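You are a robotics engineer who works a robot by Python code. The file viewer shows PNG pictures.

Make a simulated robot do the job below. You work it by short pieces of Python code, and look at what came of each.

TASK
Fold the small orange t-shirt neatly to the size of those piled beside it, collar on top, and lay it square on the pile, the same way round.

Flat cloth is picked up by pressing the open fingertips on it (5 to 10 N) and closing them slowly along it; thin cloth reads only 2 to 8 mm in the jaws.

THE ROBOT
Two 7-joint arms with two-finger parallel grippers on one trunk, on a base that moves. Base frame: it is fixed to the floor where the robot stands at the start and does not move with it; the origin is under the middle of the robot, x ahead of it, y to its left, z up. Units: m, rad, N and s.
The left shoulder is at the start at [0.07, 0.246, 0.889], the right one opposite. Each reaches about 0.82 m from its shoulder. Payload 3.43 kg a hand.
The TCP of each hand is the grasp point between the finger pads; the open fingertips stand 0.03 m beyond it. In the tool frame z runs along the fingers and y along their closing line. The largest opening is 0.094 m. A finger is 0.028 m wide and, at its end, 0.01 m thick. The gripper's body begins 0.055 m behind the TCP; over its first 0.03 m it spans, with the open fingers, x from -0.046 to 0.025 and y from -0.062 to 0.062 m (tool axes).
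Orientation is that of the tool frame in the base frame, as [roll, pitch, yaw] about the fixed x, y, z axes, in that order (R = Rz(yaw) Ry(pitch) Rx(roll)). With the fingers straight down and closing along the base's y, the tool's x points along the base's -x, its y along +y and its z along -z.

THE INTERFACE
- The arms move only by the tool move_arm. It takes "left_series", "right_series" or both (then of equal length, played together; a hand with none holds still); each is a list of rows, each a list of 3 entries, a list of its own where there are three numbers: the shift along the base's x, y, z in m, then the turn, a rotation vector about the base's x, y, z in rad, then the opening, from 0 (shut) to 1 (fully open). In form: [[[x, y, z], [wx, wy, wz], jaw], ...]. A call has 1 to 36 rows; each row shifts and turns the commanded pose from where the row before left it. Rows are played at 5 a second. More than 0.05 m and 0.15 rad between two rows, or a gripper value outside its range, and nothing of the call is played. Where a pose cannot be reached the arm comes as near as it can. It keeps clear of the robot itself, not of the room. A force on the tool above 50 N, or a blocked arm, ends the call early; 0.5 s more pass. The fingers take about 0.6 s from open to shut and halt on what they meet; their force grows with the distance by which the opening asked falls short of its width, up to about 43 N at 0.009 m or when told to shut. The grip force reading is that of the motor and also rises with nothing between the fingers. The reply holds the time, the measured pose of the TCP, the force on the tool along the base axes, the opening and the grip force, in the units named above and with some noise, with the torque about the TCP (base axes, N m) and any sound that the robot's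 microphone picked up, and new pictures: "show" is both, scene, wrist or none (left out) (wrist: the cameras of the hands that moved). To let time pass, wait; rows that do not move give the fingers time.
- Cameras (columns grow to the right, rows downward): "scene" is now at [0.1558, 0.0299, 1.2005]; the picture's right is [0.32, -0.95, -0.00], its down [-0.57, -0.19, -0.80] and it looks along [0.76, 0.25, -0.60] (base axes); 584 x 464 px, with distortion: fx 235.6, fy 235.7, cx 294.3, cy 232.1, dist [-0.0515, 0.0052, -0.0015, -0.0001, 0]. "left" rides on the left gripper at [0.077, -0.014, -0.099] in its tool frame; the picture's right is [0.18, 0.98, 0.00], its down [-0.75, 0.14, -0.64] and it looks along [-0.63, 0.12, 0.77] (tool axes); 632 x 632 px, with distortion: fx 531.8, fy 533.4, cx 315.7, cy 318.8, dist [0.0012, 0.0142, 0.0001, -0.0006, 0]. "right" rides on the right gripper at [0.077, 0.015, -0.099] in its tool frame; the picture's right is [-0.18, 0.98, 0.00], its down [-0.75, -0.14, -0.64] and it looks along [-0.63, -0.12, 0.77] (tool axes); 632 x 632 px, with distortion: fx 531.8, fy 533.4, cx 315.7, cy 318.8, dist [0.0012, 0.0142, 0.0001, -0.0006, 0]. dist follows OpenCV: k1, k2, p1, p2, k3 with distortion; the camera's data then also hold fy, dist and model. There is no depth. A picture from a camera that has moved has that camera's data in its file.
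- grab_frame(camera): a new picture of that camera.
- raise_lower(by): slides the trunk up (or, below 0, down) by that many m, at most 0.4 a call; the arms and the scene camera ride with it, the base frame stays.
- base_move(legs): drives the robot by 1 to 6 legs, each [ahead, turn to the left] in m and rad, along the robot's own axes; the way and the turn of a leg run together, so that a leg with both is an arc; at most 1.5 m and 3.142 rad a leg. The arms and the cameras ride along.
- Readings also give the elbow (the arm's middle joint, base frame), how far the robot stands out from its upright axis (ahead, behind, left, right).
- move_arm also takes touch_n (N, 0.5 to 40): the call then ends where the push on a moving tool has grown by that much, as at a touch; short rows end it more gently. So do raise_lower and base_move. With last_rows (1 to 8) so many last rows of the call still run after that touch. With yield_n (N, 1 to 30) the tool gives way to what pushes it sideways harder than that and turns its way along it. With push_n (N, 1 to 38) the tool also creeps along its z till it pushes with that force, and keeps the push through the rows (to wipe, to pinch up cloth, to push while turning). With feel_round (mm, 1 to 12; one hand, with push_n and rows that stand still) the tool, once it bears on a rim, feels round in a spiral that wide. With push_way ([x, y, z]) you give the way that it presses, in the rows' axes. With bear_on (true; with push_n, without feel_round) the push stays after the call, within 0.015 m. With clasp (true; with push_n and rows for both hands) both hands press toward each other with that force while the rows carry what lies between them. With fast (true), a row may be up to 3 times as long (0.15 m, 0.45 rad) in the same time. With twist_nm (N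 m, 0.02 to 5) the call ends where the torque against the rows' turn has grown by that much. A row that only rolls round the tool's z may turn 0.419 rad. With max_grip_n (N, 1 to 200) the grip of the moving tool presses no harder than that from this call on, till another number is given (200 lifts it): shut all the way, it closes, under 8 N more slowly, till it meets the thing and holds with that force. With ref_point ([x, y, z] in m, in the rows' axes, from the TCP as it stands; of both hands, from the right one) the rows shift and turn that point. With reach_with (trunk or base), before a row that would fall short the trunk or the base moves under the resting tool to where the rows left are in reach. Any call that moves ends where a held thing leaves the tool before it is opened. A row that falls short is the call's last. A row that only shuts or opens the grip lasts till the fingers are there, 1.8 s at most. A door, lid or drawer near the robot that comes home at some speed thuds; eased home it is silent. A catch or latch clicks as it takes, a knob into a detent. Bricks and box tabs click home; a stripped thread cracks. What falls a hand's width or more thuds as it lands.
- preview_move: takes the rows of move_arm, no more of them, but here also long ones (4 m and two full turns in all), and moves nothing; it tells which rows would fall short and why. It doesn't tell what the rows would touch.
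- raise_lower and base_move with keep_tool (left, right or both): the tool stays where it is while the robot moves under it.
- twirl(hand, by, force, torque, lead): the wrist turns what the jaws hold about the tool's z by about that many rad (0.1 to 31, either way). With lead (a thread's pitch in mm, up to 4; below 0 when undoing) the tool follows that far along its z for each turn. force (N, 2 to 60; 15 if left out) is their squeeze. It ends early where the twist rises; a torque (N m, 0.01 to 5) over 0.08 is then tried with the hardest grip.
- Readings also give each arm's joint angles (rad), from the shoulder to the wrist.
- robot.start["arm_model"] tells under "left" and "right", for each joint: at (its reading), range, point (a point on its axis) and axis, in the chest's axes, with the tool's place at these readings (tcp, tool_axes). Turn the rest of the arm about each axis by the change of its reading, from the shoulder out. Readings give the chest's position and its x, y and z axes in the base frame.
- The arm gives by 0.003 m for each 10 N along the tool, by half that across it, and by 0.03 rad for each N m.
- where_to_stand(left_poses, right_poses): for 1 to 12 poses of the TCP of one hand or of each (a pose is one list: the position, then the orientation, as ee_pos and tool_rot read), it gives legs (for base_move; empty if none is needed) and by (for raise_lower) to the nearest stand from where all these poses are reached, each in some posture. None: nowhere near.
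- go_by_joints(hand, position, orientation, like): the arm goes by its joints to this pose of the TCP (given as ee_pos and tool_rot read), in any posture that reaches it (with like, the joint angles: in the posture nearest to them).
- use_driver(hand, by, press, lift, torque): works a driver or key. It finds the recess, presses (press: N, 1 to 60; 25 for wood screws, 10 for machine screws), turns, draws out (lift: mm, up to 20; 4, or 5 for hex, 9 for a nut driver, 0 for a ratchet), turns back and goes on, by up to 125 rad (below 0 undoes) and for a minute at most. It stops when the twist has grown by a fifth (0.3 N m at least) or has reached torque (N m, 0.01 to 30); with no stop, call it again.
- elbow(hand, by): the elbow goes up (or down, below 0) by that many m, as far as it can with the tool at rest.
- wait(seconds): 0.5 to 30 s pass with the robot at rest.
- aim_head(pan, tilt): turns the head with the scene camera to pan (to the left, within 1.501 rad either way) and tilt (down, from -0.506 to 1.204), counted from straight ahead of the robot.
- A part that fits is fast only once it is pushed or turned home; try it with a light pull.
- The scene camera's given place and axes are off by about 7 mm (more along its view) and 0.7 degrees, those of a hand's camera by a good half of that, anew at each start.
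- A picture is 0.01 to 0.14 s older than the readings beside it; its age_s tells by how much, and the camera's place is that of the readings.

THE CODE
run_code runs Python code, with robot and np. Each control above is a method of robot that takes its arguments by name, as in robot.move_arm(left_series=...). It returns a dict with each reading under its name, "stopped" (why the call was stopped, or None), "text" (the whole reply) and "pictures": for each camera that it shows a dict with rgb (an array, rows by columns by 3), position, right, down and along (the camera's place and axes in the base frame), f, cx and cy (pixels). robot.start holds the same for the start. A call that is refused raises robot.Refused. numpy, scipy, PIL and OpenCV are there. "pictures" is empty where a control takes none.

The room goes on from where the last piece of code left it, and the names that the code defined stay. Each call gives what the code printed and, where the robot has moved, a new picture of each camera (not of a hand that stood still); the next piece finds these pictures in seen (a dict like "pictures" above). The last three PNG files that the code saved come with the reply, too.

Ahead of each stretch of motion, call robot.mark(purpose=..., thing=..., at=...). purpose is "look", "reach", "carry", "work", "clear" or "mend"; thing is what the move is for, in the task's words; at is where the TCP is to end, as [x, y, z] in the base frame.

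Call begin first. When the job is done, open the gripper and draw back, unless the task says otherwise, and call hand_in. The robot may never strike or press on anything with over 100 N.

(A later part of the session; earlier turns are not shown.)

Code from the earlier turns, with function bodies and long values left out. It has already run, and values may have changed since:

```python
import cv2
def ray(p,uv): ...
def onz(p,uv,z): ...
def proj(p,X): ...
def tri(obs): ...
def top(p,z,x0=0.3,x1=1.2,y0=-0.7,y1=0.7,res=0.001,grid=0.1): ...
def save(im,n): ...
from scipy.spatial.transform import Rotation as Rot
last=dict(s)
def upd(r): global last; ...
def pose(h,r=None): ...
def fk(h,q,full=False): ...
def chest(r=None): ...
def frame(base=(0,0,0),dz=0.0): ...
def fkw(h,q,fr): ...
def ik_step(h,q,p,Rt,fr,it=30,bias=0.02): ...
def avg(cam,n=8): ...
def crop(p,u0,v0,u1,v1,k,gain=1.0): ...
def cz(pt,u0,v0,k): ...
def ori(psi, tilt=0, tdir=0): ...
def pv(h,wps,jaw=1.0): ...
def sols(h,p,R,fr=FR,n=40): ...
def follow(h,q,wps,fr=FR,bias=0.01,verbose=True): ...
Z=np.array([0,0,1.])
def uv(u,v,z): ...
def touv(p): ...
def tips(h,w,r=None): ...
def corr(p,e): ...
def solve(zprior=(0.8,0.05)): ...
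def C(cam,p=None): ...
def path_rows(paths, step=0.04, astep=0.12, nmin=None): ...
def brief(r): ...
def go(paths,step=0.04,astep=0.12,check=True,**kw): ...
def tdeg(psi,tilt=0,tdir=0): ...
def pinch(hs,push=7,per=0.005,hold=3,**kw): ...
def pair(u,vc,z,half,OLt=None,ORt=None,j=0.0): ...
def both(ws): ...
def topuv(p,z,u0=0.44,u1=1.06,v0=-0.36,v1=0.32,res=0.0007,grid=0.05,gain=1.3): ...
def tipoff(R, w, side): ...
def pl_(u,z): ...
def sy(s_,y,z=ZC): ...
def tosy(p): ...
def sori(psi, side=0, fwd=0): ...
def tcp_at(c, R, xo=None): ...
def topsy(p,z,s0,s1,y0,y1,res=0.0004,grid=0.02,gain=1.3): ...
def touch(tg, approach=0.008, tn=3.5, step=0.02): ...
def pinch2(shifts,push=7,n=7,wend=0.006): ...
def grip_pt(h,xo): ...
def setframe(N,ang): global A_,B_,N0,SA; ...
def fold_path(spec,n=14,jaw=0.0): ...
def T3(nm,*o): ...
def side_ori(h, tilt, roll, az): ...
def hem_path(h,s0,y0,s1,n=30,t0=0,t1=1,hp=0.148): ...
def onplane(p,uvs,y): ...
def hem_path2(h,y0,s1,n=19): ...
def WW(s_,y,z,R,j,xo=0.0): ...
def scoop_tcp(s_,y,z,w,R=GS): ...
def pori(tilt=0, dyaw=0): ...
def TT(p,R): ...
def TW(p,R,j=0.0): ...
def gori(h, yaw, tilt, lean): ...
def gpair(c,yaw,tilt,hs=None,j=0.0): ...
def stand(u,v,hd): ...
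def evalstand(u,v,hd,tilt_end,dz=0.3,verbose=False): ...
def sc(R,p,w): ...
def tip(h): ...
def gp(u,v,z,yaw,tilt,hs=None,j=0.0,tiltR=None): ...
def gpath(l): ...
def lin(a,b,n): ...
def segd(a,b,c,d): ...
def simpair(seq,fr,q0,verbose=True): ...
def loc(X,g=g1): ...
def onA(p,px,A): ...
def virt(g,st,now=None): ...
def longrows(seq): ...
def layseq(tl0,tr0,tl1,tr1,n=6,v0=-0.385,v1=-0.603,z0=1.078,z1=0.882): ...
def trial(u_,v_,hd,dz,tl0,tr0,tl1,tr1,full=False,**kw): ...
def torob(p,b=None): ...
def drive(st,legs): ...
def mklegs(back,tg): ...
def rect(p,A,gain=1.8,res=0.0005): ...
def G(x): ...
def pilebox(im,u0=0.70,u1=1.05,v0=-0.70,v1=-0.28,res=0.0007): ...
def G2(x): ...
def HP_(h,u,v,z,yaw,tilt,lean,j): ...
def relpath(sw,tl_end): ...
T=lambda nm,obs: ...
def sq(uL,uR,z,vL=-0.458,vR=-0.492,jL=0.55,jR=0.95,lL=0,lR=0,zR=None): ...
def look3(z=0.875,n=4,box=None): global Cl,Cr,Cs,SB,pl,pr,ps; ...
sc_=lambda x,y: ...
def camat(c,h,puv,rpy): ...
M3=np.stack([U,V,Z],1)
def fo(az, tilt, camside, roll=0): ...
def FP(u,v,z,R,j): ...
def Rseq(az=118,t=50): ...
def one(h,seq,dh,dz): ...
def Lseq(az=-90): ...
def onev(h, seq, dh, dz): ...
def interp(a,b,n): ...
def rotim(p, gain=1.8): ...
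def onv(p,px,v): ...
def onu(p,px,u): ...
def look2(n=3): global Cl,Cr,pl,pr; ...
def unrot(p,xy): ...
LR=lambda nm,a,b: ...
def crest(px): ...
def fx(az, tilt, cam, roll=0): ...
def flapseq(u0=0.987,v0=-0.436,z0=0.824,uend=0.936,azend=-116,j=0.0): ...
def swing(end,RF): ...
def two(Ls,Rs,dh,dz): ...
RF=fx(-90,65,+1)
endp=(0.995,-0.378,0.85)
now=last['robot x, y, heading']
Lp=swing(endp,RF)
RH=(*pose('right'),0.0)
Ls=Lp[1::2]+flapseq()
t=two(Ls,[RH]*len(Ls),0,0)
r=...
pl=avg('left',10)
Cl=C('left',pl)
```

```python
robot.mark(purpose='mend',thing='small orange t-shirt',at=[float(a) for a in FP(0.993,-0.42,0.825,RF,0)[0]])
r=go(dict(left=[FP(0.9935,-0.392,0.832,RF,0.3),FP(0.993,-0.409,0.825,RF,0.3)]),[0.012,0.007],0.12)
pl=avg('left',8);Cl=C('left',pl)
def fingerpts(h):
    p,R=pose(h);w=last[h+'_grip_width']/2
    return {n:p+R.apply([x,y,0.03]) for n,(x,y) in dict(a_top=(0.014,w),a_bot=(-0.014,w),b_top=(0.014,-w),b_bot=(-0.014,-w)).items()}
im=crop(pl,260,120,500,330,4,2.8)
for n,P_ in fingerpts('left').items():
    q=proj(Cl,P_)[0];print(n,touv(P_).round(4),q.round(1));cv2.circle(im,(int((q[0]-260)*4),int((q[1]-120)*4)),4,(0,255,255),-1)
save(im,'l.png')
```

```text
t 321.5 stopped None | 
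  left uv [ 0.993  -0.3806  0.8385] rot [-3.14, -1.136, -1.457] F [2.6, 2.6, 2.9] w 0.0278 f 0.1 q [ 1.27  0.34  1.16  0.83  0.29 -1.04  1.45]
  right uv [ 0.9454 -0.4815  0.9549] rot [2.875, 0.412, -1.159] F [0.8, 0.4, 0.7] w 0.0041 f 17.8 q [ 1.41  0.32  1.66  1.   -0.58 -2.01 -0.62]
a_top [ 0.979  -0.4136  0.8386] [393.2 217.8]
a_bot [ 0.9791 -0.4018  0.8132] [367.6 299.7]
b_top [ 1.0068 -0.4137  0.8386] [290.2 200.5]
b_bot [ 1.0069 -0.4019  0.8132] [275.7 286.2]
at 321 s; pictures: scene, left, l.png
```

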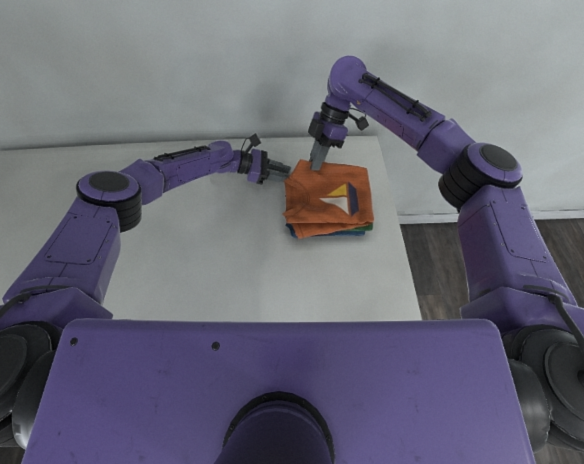

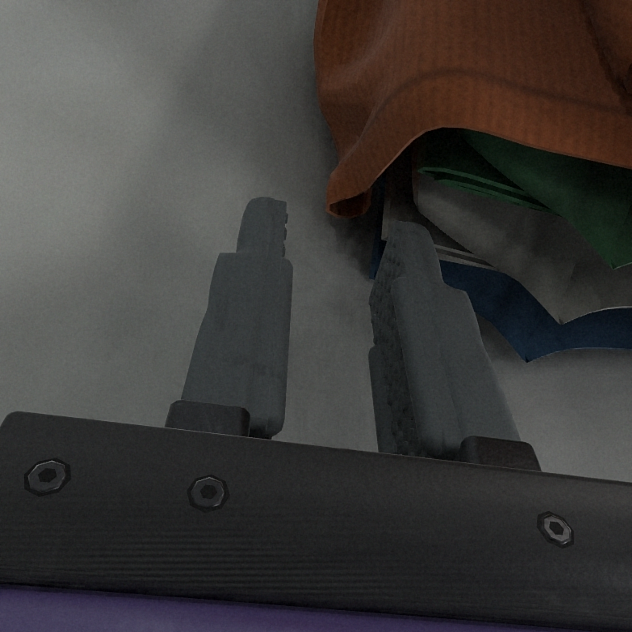

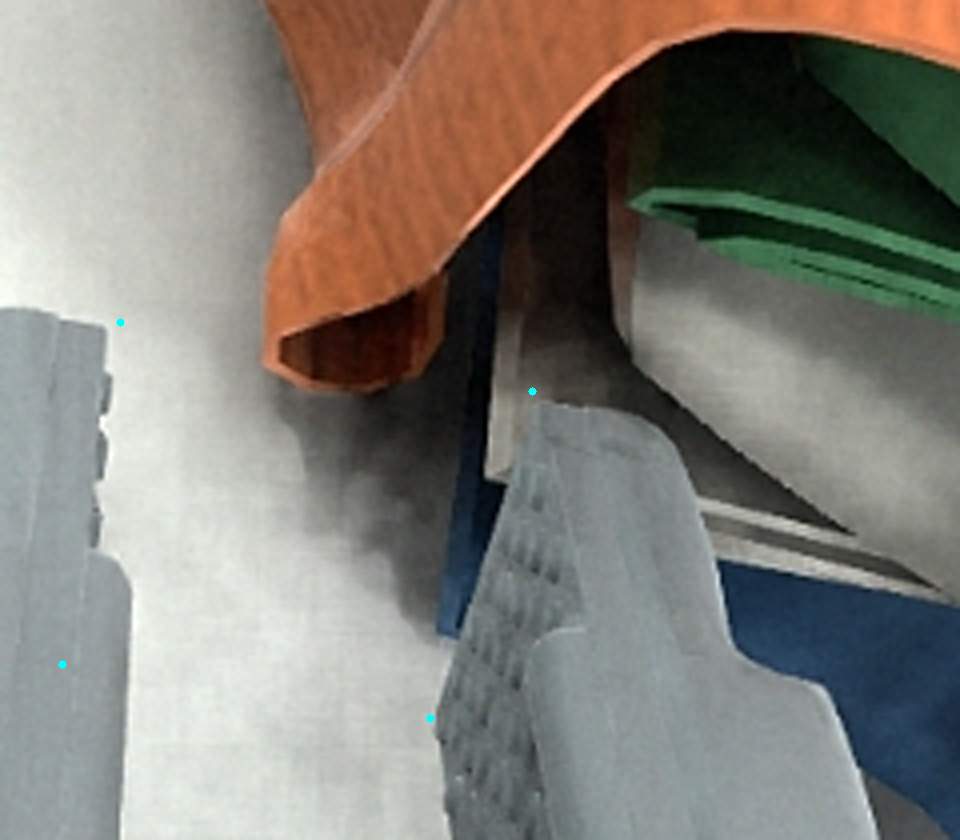

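```python
La=camat(Cl,'left',(0.9951,-0.3505,0.863),(-3.142,-1.134,-1.456))
a6=lambda x,y:(300+x/6,90+y/6);b4=lambda x,y:(260+x/4,120+y/4)
for nm,a,b in[('corner out',(152,610),(266,360)),('corner in',(345,632),(420,375)),('edge low',(325,522),(420,280)),('green',(592,404),(630,205)),('grey',(428,748),(486,476)),('blue',(372,952),(437,634))]:
    T(nm,[(La,a6(*a)),(Cl,b4(*b))])
T('green neck',[(La,(555,232)),(Cl,(614,268))]);T('blue neck',[(La,(495,316)),(Cl,(528,361))])
for px in[(380,172),(392,157),(405,143),(422,130)]:print(px,[onv(Cl,px,v) for v in(-0.42,-0.426)])
for k in range(3):
    r=robot.grab_frame(camera='left');print(r.get('left_contact_force'),r.get('left_ft_torque'))
```

```text
corner out (array([ 0.985, -0.48 ,  0.751]), [array([-0.1,  0. ]), array([ 0.1, -0. ])])
corner in (array([ 0.968, -0.477,  0.756]), [array([ 0.7, -0.3]), array([-0.8,  0.4])])
edge low (array([ 0.973, -0.474,  0.774]), [array([ 2.2, -2.1]), array([-2.5,  2.4])])
green (array([ 0.965, -0.451,  0.816]), [array([ 1.2, -1.8]), array([-1.5,  2.1])])
grey (array([ 0.966, -0.449,  0.778]), [array([ 0.5, -0.2]), array([-0.6,  0.3])])
blue (array([ 0.967, -0.437,  0.766]), [array([-0.,  0.]), array([ 0., -0.])])
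green neck (array([ 0.915, -0.409,  0.838]), [array([ 1. , -1.4]), array([-1.3,  1.6])])
blue neck (array([ 0.911, -0.402,  0.784]), [array([ 0.3, -0.2]), array([-0.4,  0.2])])
(380, 172) [array([ 0.985, -0.42 ,  0.848]), array([ 0.984, -0.426,  0.841])]
(392, 157) [array([ 0.984, -0.42 ,  0.854]), array([ 0.982, -0.426,  0.847])]
(405, 143) [array([ 0.982, -0.42 ,  0.859]), array([ 0.981, -0.426,  0.853])]
(422, 130) [array([ 0.98 , -0.42 ,  0.864]), array([ 0.978, -0.426,  0.858])]
None None
None None
None None
at 321 s; pictures: none, as the robot has not moved
```

```python
r=go(dict(left=[FP(0.9955,-0.423,0.826,RF,0.3),FP(0.999,-0.431,0.826,RF,0.3),FP(1.003,-0.438,0.8255,RF,0.3)]),0.004,0.12,touch_n=6)
pl=avg('left',8);Cl=C('left',pl);save(crop(pl,240,100,500,330,4,2.8),'l.png');print(touv(tip('left')))
```

```text
t 323.9 stopped None | 
  left uv [ 1.0032 -0.4118  0.8367] rot [-3.142, -1.136, -1.457] F [1.8, 1.5, 1.7] w 0.028 f 0.5 q [ 1.24  0.21  1.16  0.67  0.31 -1.08  1.48]
  right uv [ 0.9454 -0.4818  0.9549] rot [2.875, 0.412, -1.159] F [0.6, 0.5, 1.1] w 0.0041 f 18.2 q [ 1.41  0.32  1.66  1.   -0.58 -2.01 -0.62]
[ 1.0031 -0.439   0.8241]
at 324 s; pictures: scene, left, l.png
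```

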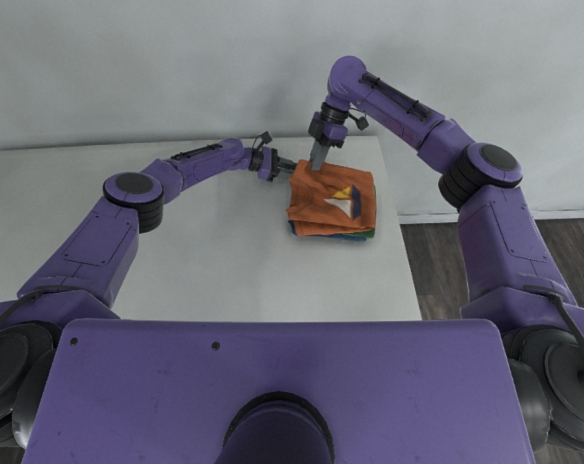

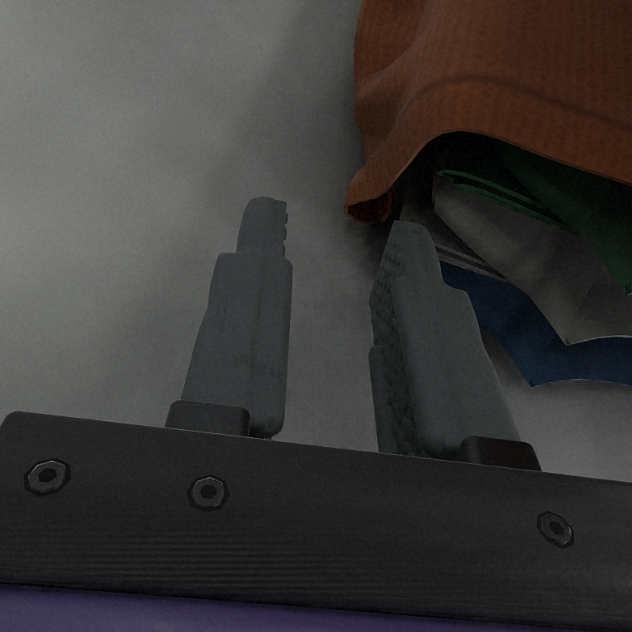

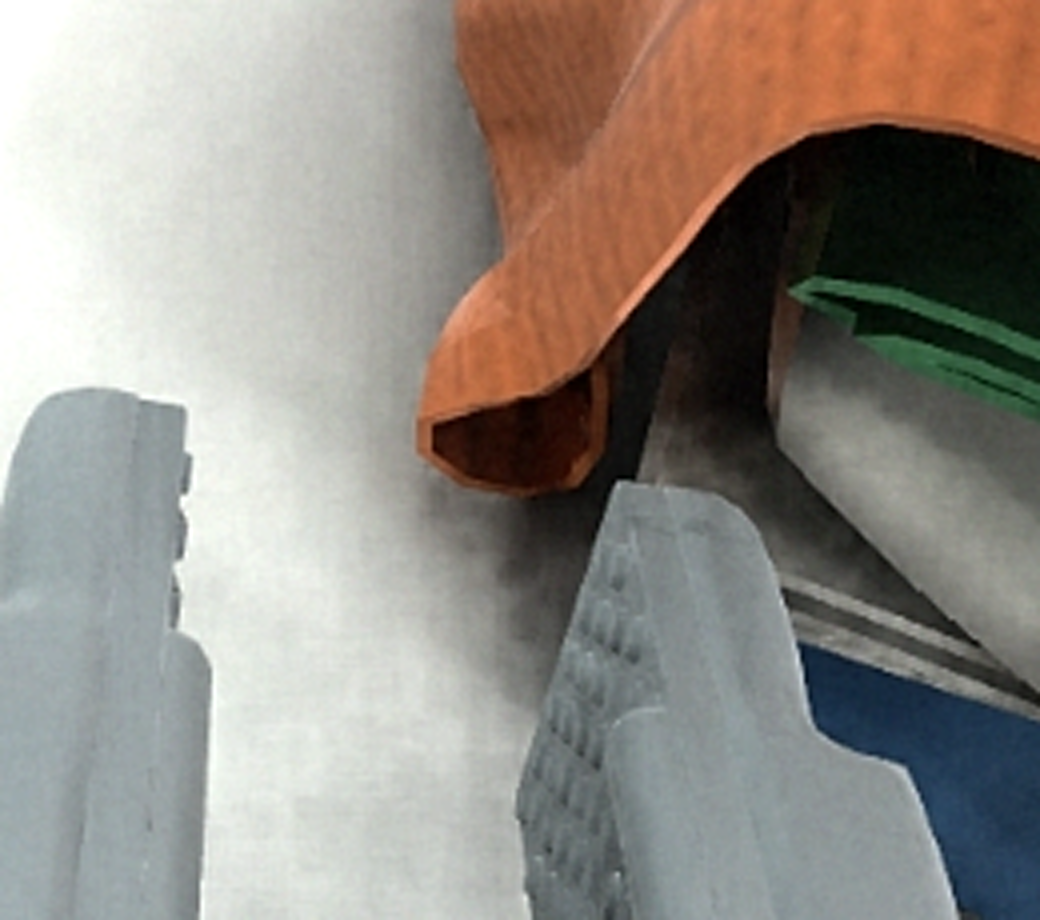

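```python
ps=avg('scene',10);Cs=C('scene',ps);pr=avg('right',4);Cr=C('right',pr)
c=proj(Cs,uv(0.875,-0.52,0.87))[0].astype(int);SB=(c[0]-70,c[1]-57)
save(crop(ps,c[0]-70,c[1]-57,c[0]+70,c[1]+58,7,1.3),'s.png')
save(np.hstack([pilebox(topuv(Cs,z,0.70,1.05,-0.70,-0.28,0.0007,0.05,1.3)) for z in(0.81,0.85)]),'top.png')
print('blue neck',[touv(onz(Cl,[(532,384)],z)[0]).round(3) for z in(0.805,0.81)],'before',[touv(onz(La,[(495,316)],z)[0]).round(3) for z in(0.805,0.81)])
print('green corner',[touv(onz(Cl,[(437,173)],z)[0]).round(3) for z in(0.84,0.845)],'before',[touv(onz(La,[a6(592,404)],z)[0]).round(3) for z in(0.84,0.845)])
print('grey neck',[touv(onz(Cl,[(568,346)],z)[0]).round(3) for z in(0.825,)],'before',[touv(onz(La,[(519,280)],z)[0]).round(3) for z in(0.825,)])
print('hem corner',[touv(onz(Cl,[(345,212)],z)[0]).round(3) for z in(0.812,)],'before',[touv(onz(La,[a6(152,610)],z)[0]).round(3) for z in(0.812,)])
save(rotim(pr,1.7),'r.png')
```

```text
blue neck [array([ 0.935, -0.416,  0.805]), array([ 0.938, -0.414,  0.81 ])] before [array([ 0.923, -0.39 ,  0.805]), array([ 0.926, -0.388,  0.81 ])]
green corner [array([ 0.978, -0.46 ,  0.84 ]), array([ 0.98 , -0.455,  0.845])] before [array([ 0.972, -0.427,  0.84 ]), array([ 0.974, -0.422,  0.845])]
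grey neck [array([ 0.935, -0.42 ,  0.825])] before [array([ 0.923, -0.395,  0.825])]
hem corner [array([ 0.998, -0.463,  0.812])] before [array([ 0.993, -0.43 ,  0.812])]
at 324 s; pictures: s.png, top.png, r.png
```

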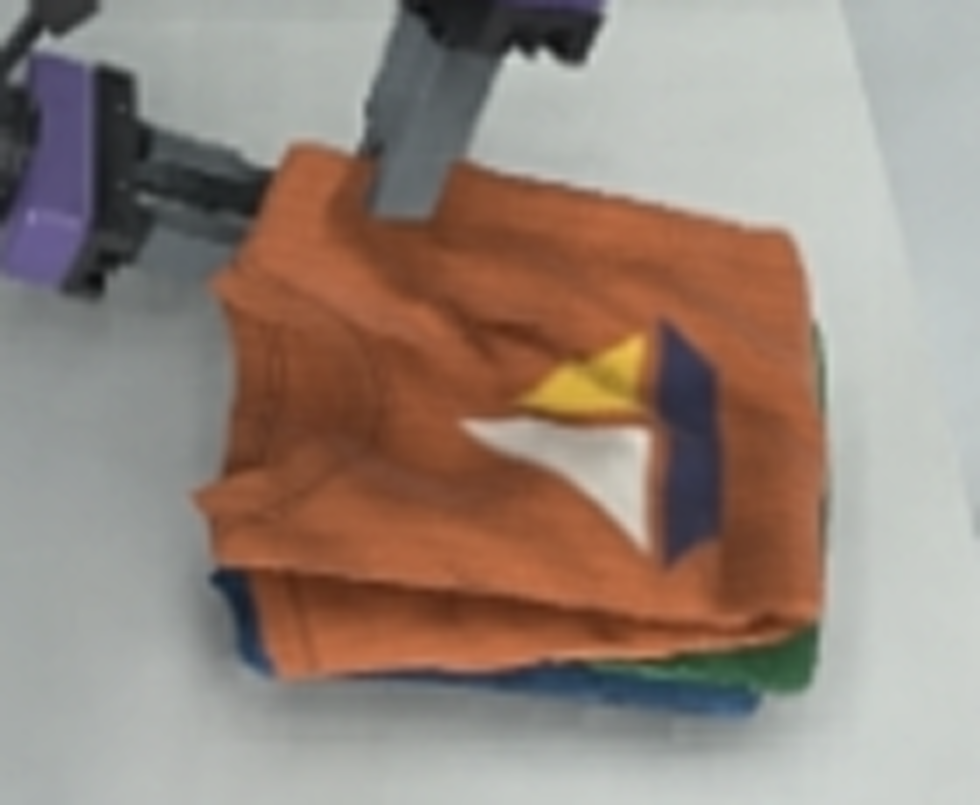

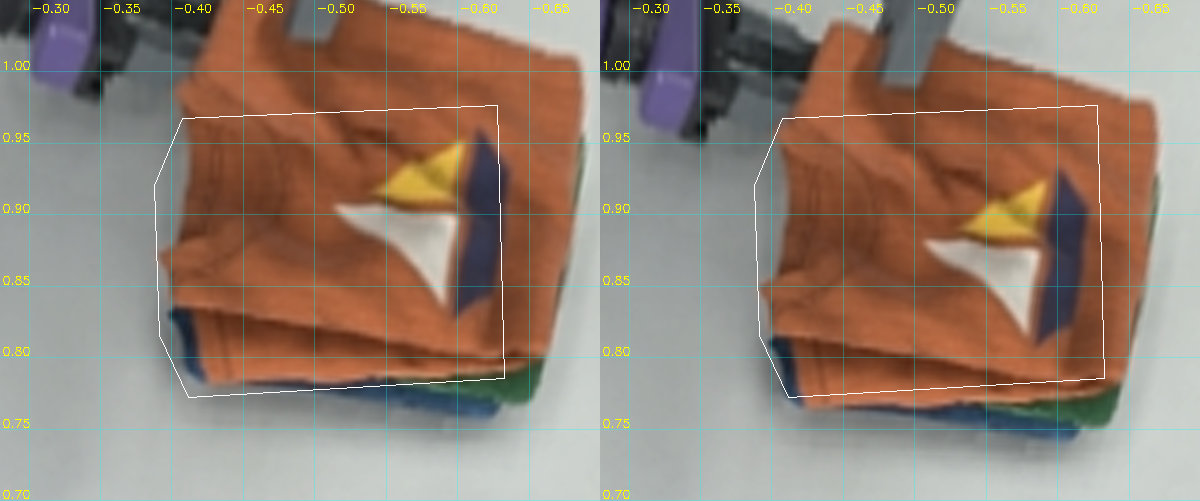

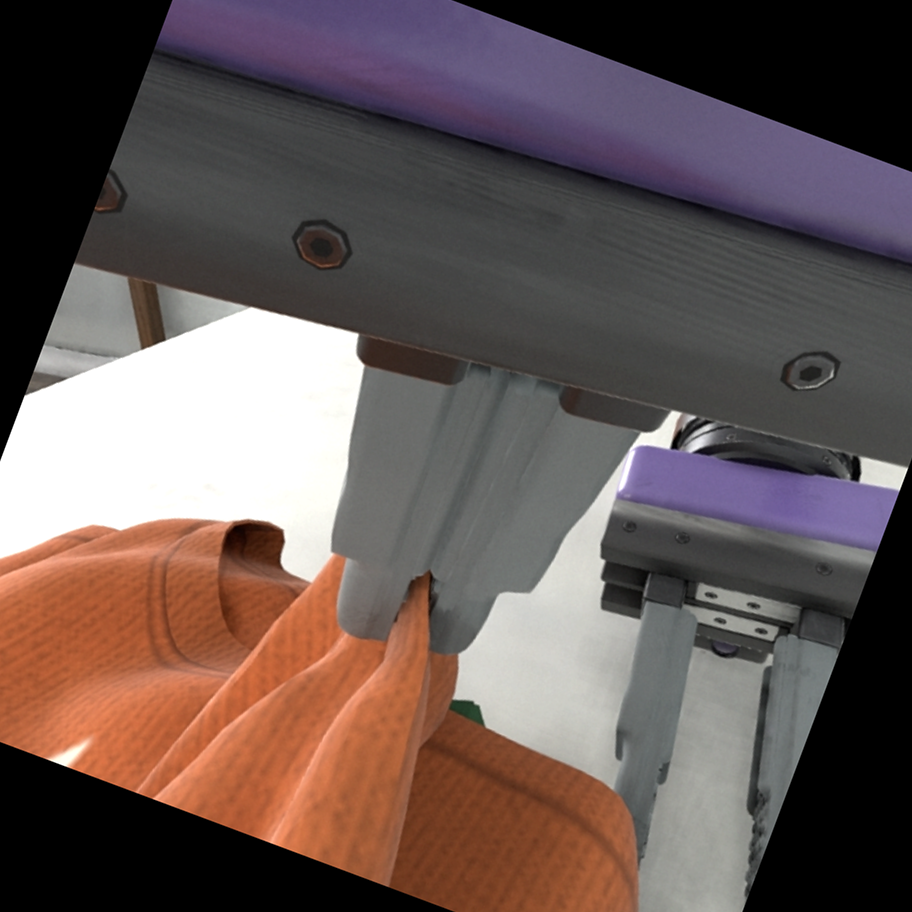

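```python
p0,R0=pose('right');RH=(p0+uv(-0.002,-0.024,0.0),R0,0.0)
RS=fx(-90,52,+1,-90);print(np.round(M3.T@RS.as_matrix(),2))
Lp=[FP(1.006,-0.420,0.832,RF,0.3),FP(1.009,-0.408,0.845,fx(-90,60,+1,-30),0.3),FP(1.008,-0.412,0.845,fx(-90,55,+1,-62),0.3),FP(1.006,-0.422,0.836,RS,0.3)]
robot.mark(purpose='mend',thing='small orange t-shirt',at=[float(a) for a in Lp[-1][0]])
r=go(dict(left=Lp,right=interp((p0,R0,0.0),RH,2)+[RH,RH]),0.012,0.14)
look2(6)
```

```text
[[ 1.   -0.   -0.  ]
 [-0.   -0.62 -0.79]
 [ 0.    0.79 -0.62]]
t 327.7 stopped None | 
  left uv [ 1.0054 -0.3987  0.8542] rot [2.236, 0.005, 0.119] F [1.9, 1.0, 0.7] w 0.028 f 0.0 q [ 1.59  0.12  0.57  0.89  0.72 -0.96  3.01]
  right uv [ 0.9431 -0.5053  0.9549] rot [2.875, 0.412, -1.159] F [1.0, 0.2, -0.4] w 0.0041 f 17.7 q [ 1.41  0.39  1.64  1.04 -0.56 -2.02 -0.63]
at 328 s; pictures: scene, right, left, lr.png
```

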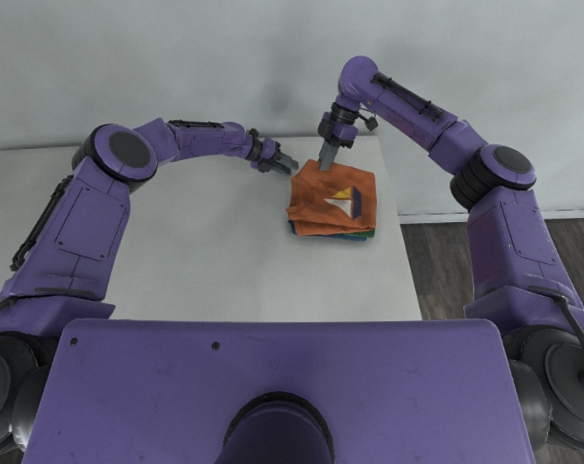

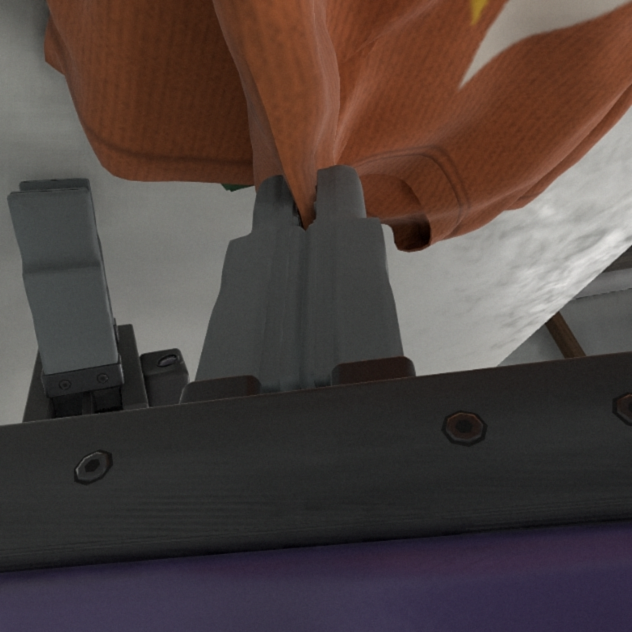

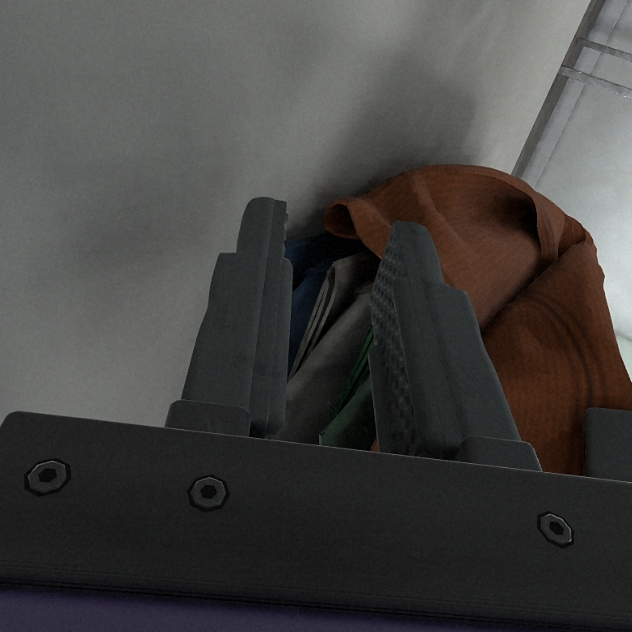

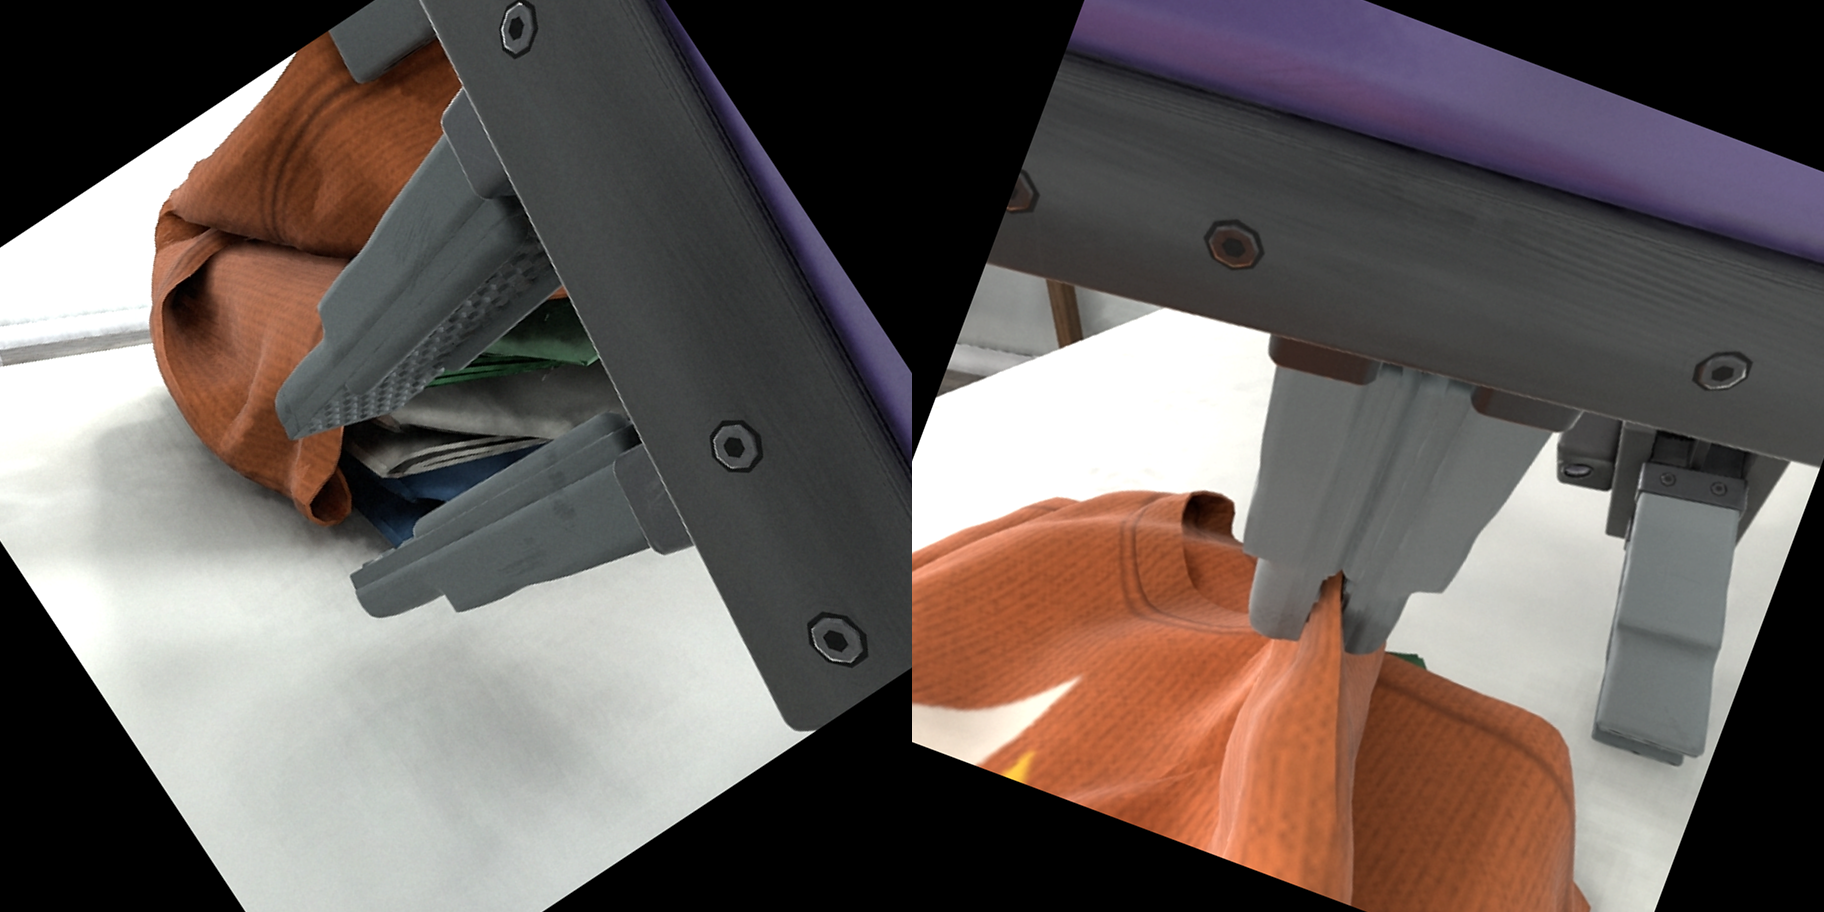

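```python
Lb=camat(Cl,'left',(1.0032,-0.4118,0.8367),(-3.142,-1.136,-1.457))
save(crop(pl,280,150,480,300,5,2.8),'l.png')
b4=lambda x,y:(240+x/4,100+y/4)
T('outer',[(Lb,b4(420,420)),(Cl,(334,204))])
T('outer2',[(Lb,b4(420,450)),(Cl,(326,212))])
T('bottom',[(Lb,b4(530,496)),(Cl,(326,228))])
T('inner',[(Lb,b4(605,440)),(Cl,(340,238))])
for nm,px,z in[('grey',(334,261),0.822),('blue side',(290,238),0.805),('blue side2',(325,233),0.805),('seam',(365,192),0.815),('seam2',(400,172),0.82)]:print(nm,touv(onz(Cl,[px],z)[0]).round(3))
for nm,px in[('edge',(100,175)),('edge2',(70,90)),('edge3',(48,50))]:print(nm,[touv(onz(Cr,[px],z)[0]).round(3) for z in(0.815,0.85)])
```

```text
outer (array([ 0.996, -0.468,  0.807]), [array([4.1, 6. ]), array([ 5.1, -4.1])])
outer2 (array([ 0.995, -0.463,  0.808]), [array([5.8, 8.9]), array([ 7.5, -5.9])])
bottom (array([ 0.987, -0.463,  0.809]), [array([2. , 2.8]), array([ 2.3, -2. ])])
inner (array([ 0.983, -0.467,  0.812]), [array([0.6, 0.8]), array([ 0.6, -0.6])])
grey [ 0.985 -0.449  0.822]
blue side [ 0.987 -0.445  0.805]
blue side2 [ 0.981 -0.467  0.805]
seam [ 1.002 -0.472  0.815]
seam2 [ 1.008 -0.485  0.82 ]
edge [array([ 0.984, -0.408,  0.815]), array([ 0.985, -0.442,  0.85 ])]
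edge2 [array([ 0.99 , -0.454,  0.815]), array([ 0.99 , -0.479,  0.85 ])]
edge3 [array([ 0.995, -0.47 ,  0.815]), array([ 0.994, -0.493,  0.85 ])]
at 328 s; pictures: l.png
```

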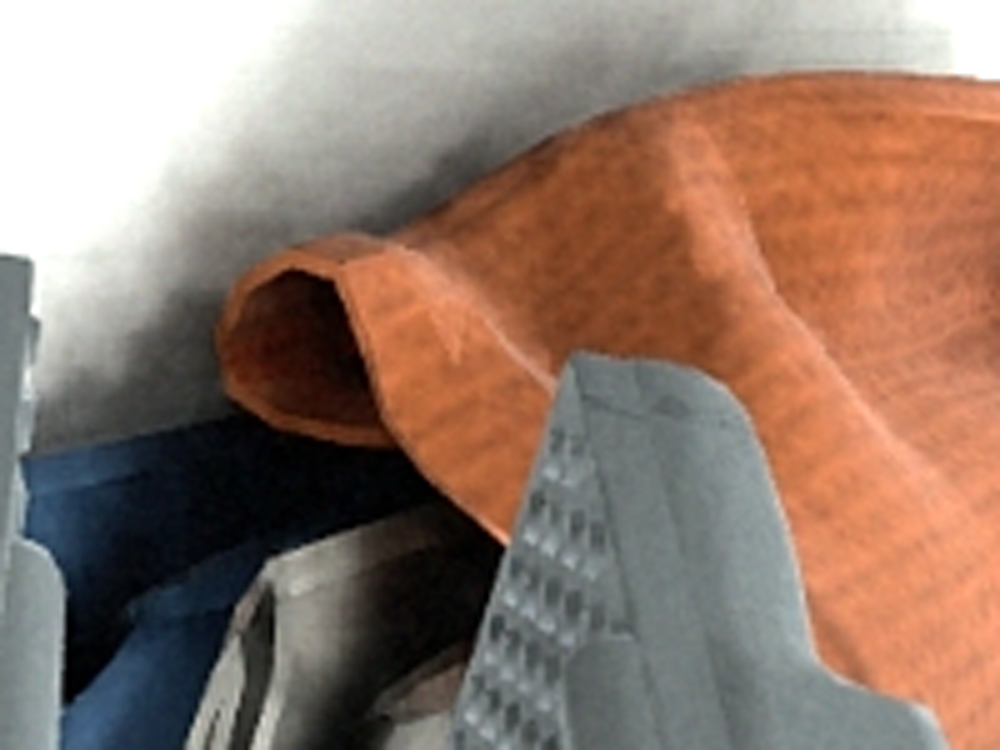

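```python
robot.mark(purpose='mend',thing='small orange t-shirt',at=[float(a) for a in FP(1.001,-0.484,0.818,RS,0)[0]])
Lp=[FP(1.008,-0.450,0.820,RS,0.3),FP(1.007,-0.470,0.818,RS,0.3),FP(1.006,-0.482,0.818,RS,0.3),FP(1.0015,-0.485,0.818,RS,0.3)]
r=go(dict(left=Lp),[0.012,0.007,0.005,0.003],0.14)
look2(6);save(crop(pl,220,130,460,330,4,2.8),'l.png');print(touv(tip('left')))
```

```text
t 330.3 stopped None | 
  left uv [ 1.0023 -0.4596  0.838 ] rot [2.237, -0.005, 0.115] F [3.4, 2.1, 2.7] w 0.0278 f 0.0 q [ 1.53 -0.15  0.29  0.7   1.1  -1.    2.98]
  right uv [ 0.9433 -0.5052  0.9549] rot [2.875, 0.412, -1.159] F [1.4, 0.4, 0.0] w 0.0041 f 17.6 q [ 1.41  0.39  1.64  1.04 -0.57 -2.02 -0.63]
[ 1.0024 -0.4832  0.8195]
at 330 s; pictures: scene, left, lr.png, l.png
```

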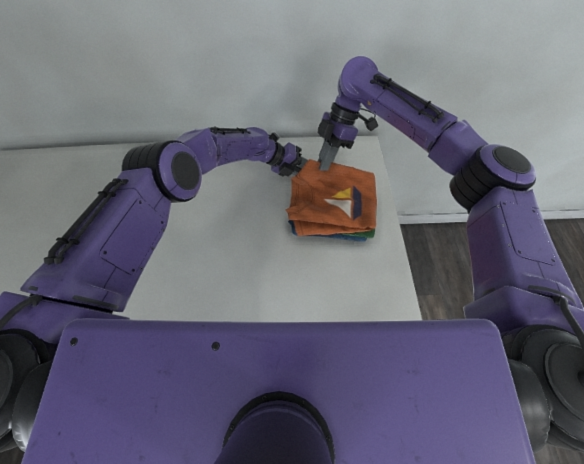

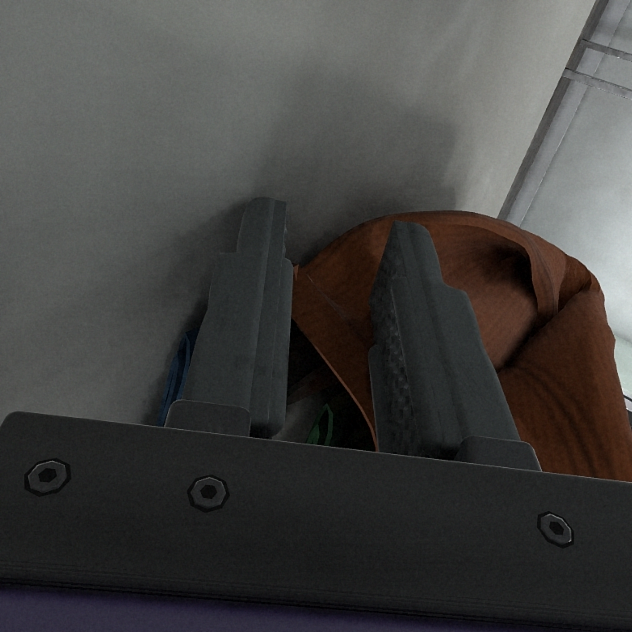

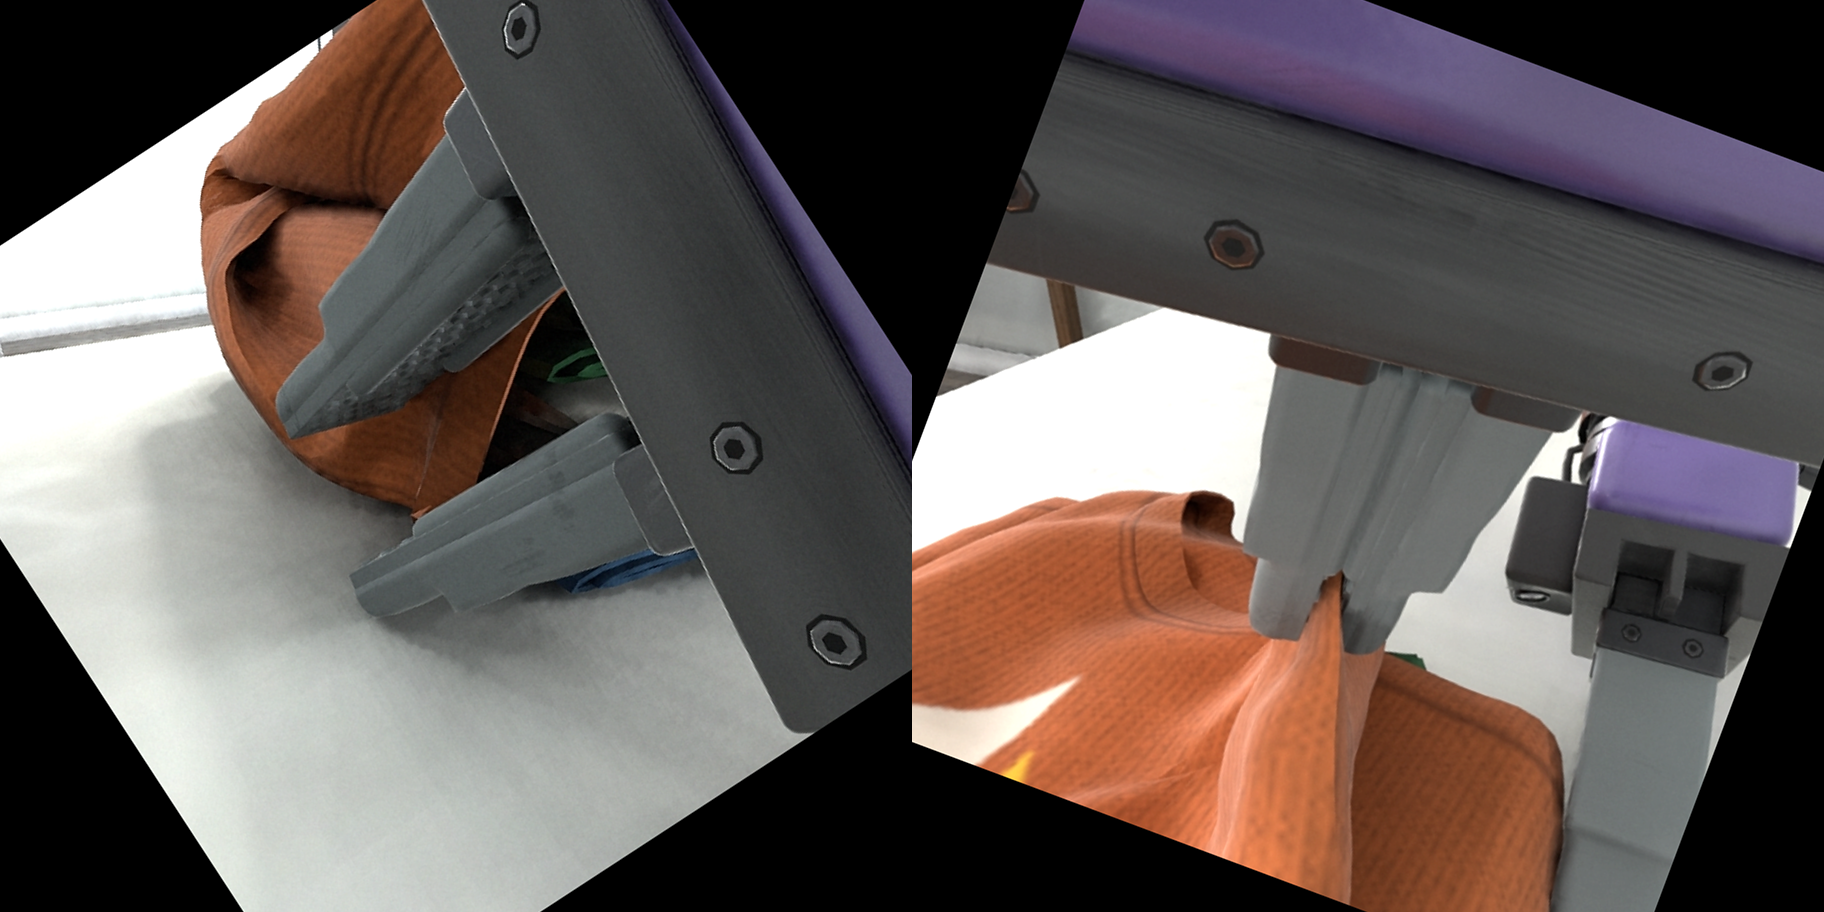

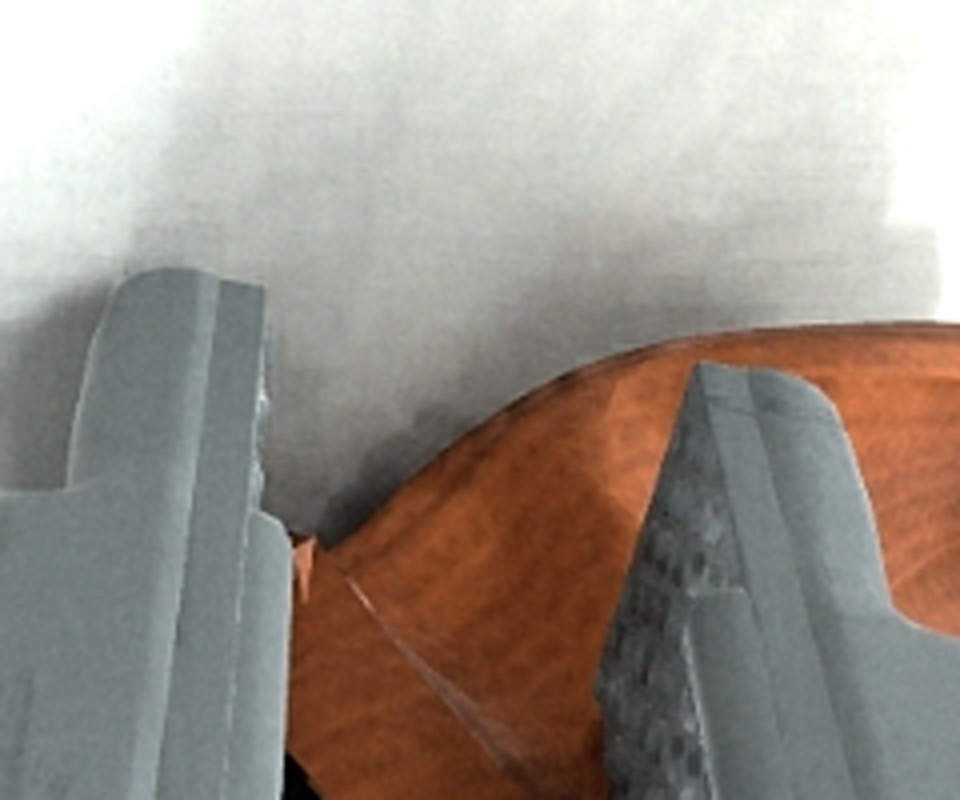

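```python
Lp=[FP(0.9995,-0.483,0.8165,RS,0.24),FP(0.999,-0.480,0.813,RS,0.12),FP(0.999,-0.4775,0.8115,RS,0.0),FP(0.999,-0.4772,0.8118,RS,0.0)]
r=go(dict(left=Lp),[0.003,0.002,0.0012,0.0002],0.14,max_grip_n=25)
if last['left_grip_width']>0.0008:
    r=go(dict(left=[FP(1.018,-0.476,0.828,fx(-90,53,+1,-82),0.0)]),0.007,0.1)
look2(6);save(crop(pl,220,130,460,330,4,2.8),'l.png');print(touv(tip('left')))
```

```text
t 333.7 stopped None | 
  left uv [ 0.9981 -0.4558  0.8291] rot [2.236, 0.003, 0.115] F [2.3, -0.4, 1.2] w 0.0023 f 26.7 q [ 1.52 -0.14  0.3   0.71  1.1  -1.    2.96]
  right uv [ 0.9433 -0.5058  0.9549] rot [2.875, 0.412, -1.159] F [1.2, 0.1, -0.1] w 0.0041 f 18.1 q [ 1.41  0.39  1.64  1.04 -0.57 -2.02 -0.63]
t 335.1 stopped None | 
  left uv [ 1.0175 -0.4518  0.8458] rot [2.222, -0.108, 0.031] F [0.7, 0.6, 0.8] w 0.0023 f 26.3 q [ 1.48 -0.14  0.3   0.57  1.08 -1.1   2.93]
  right uv [ 0.9433 -0.5057  0.9549] rot [2.875, 0.412, -1.159] F [1.3, 0.1, -0.3] w 0.0041 f 17.2 q [ 1.41  0.39  1.64  1.04 -0.57 -2.02 -0.63]
[ 1.0174 -0.4757  0.8277]
at 335 s; pictures: scene, left, lr.png, l.png
```

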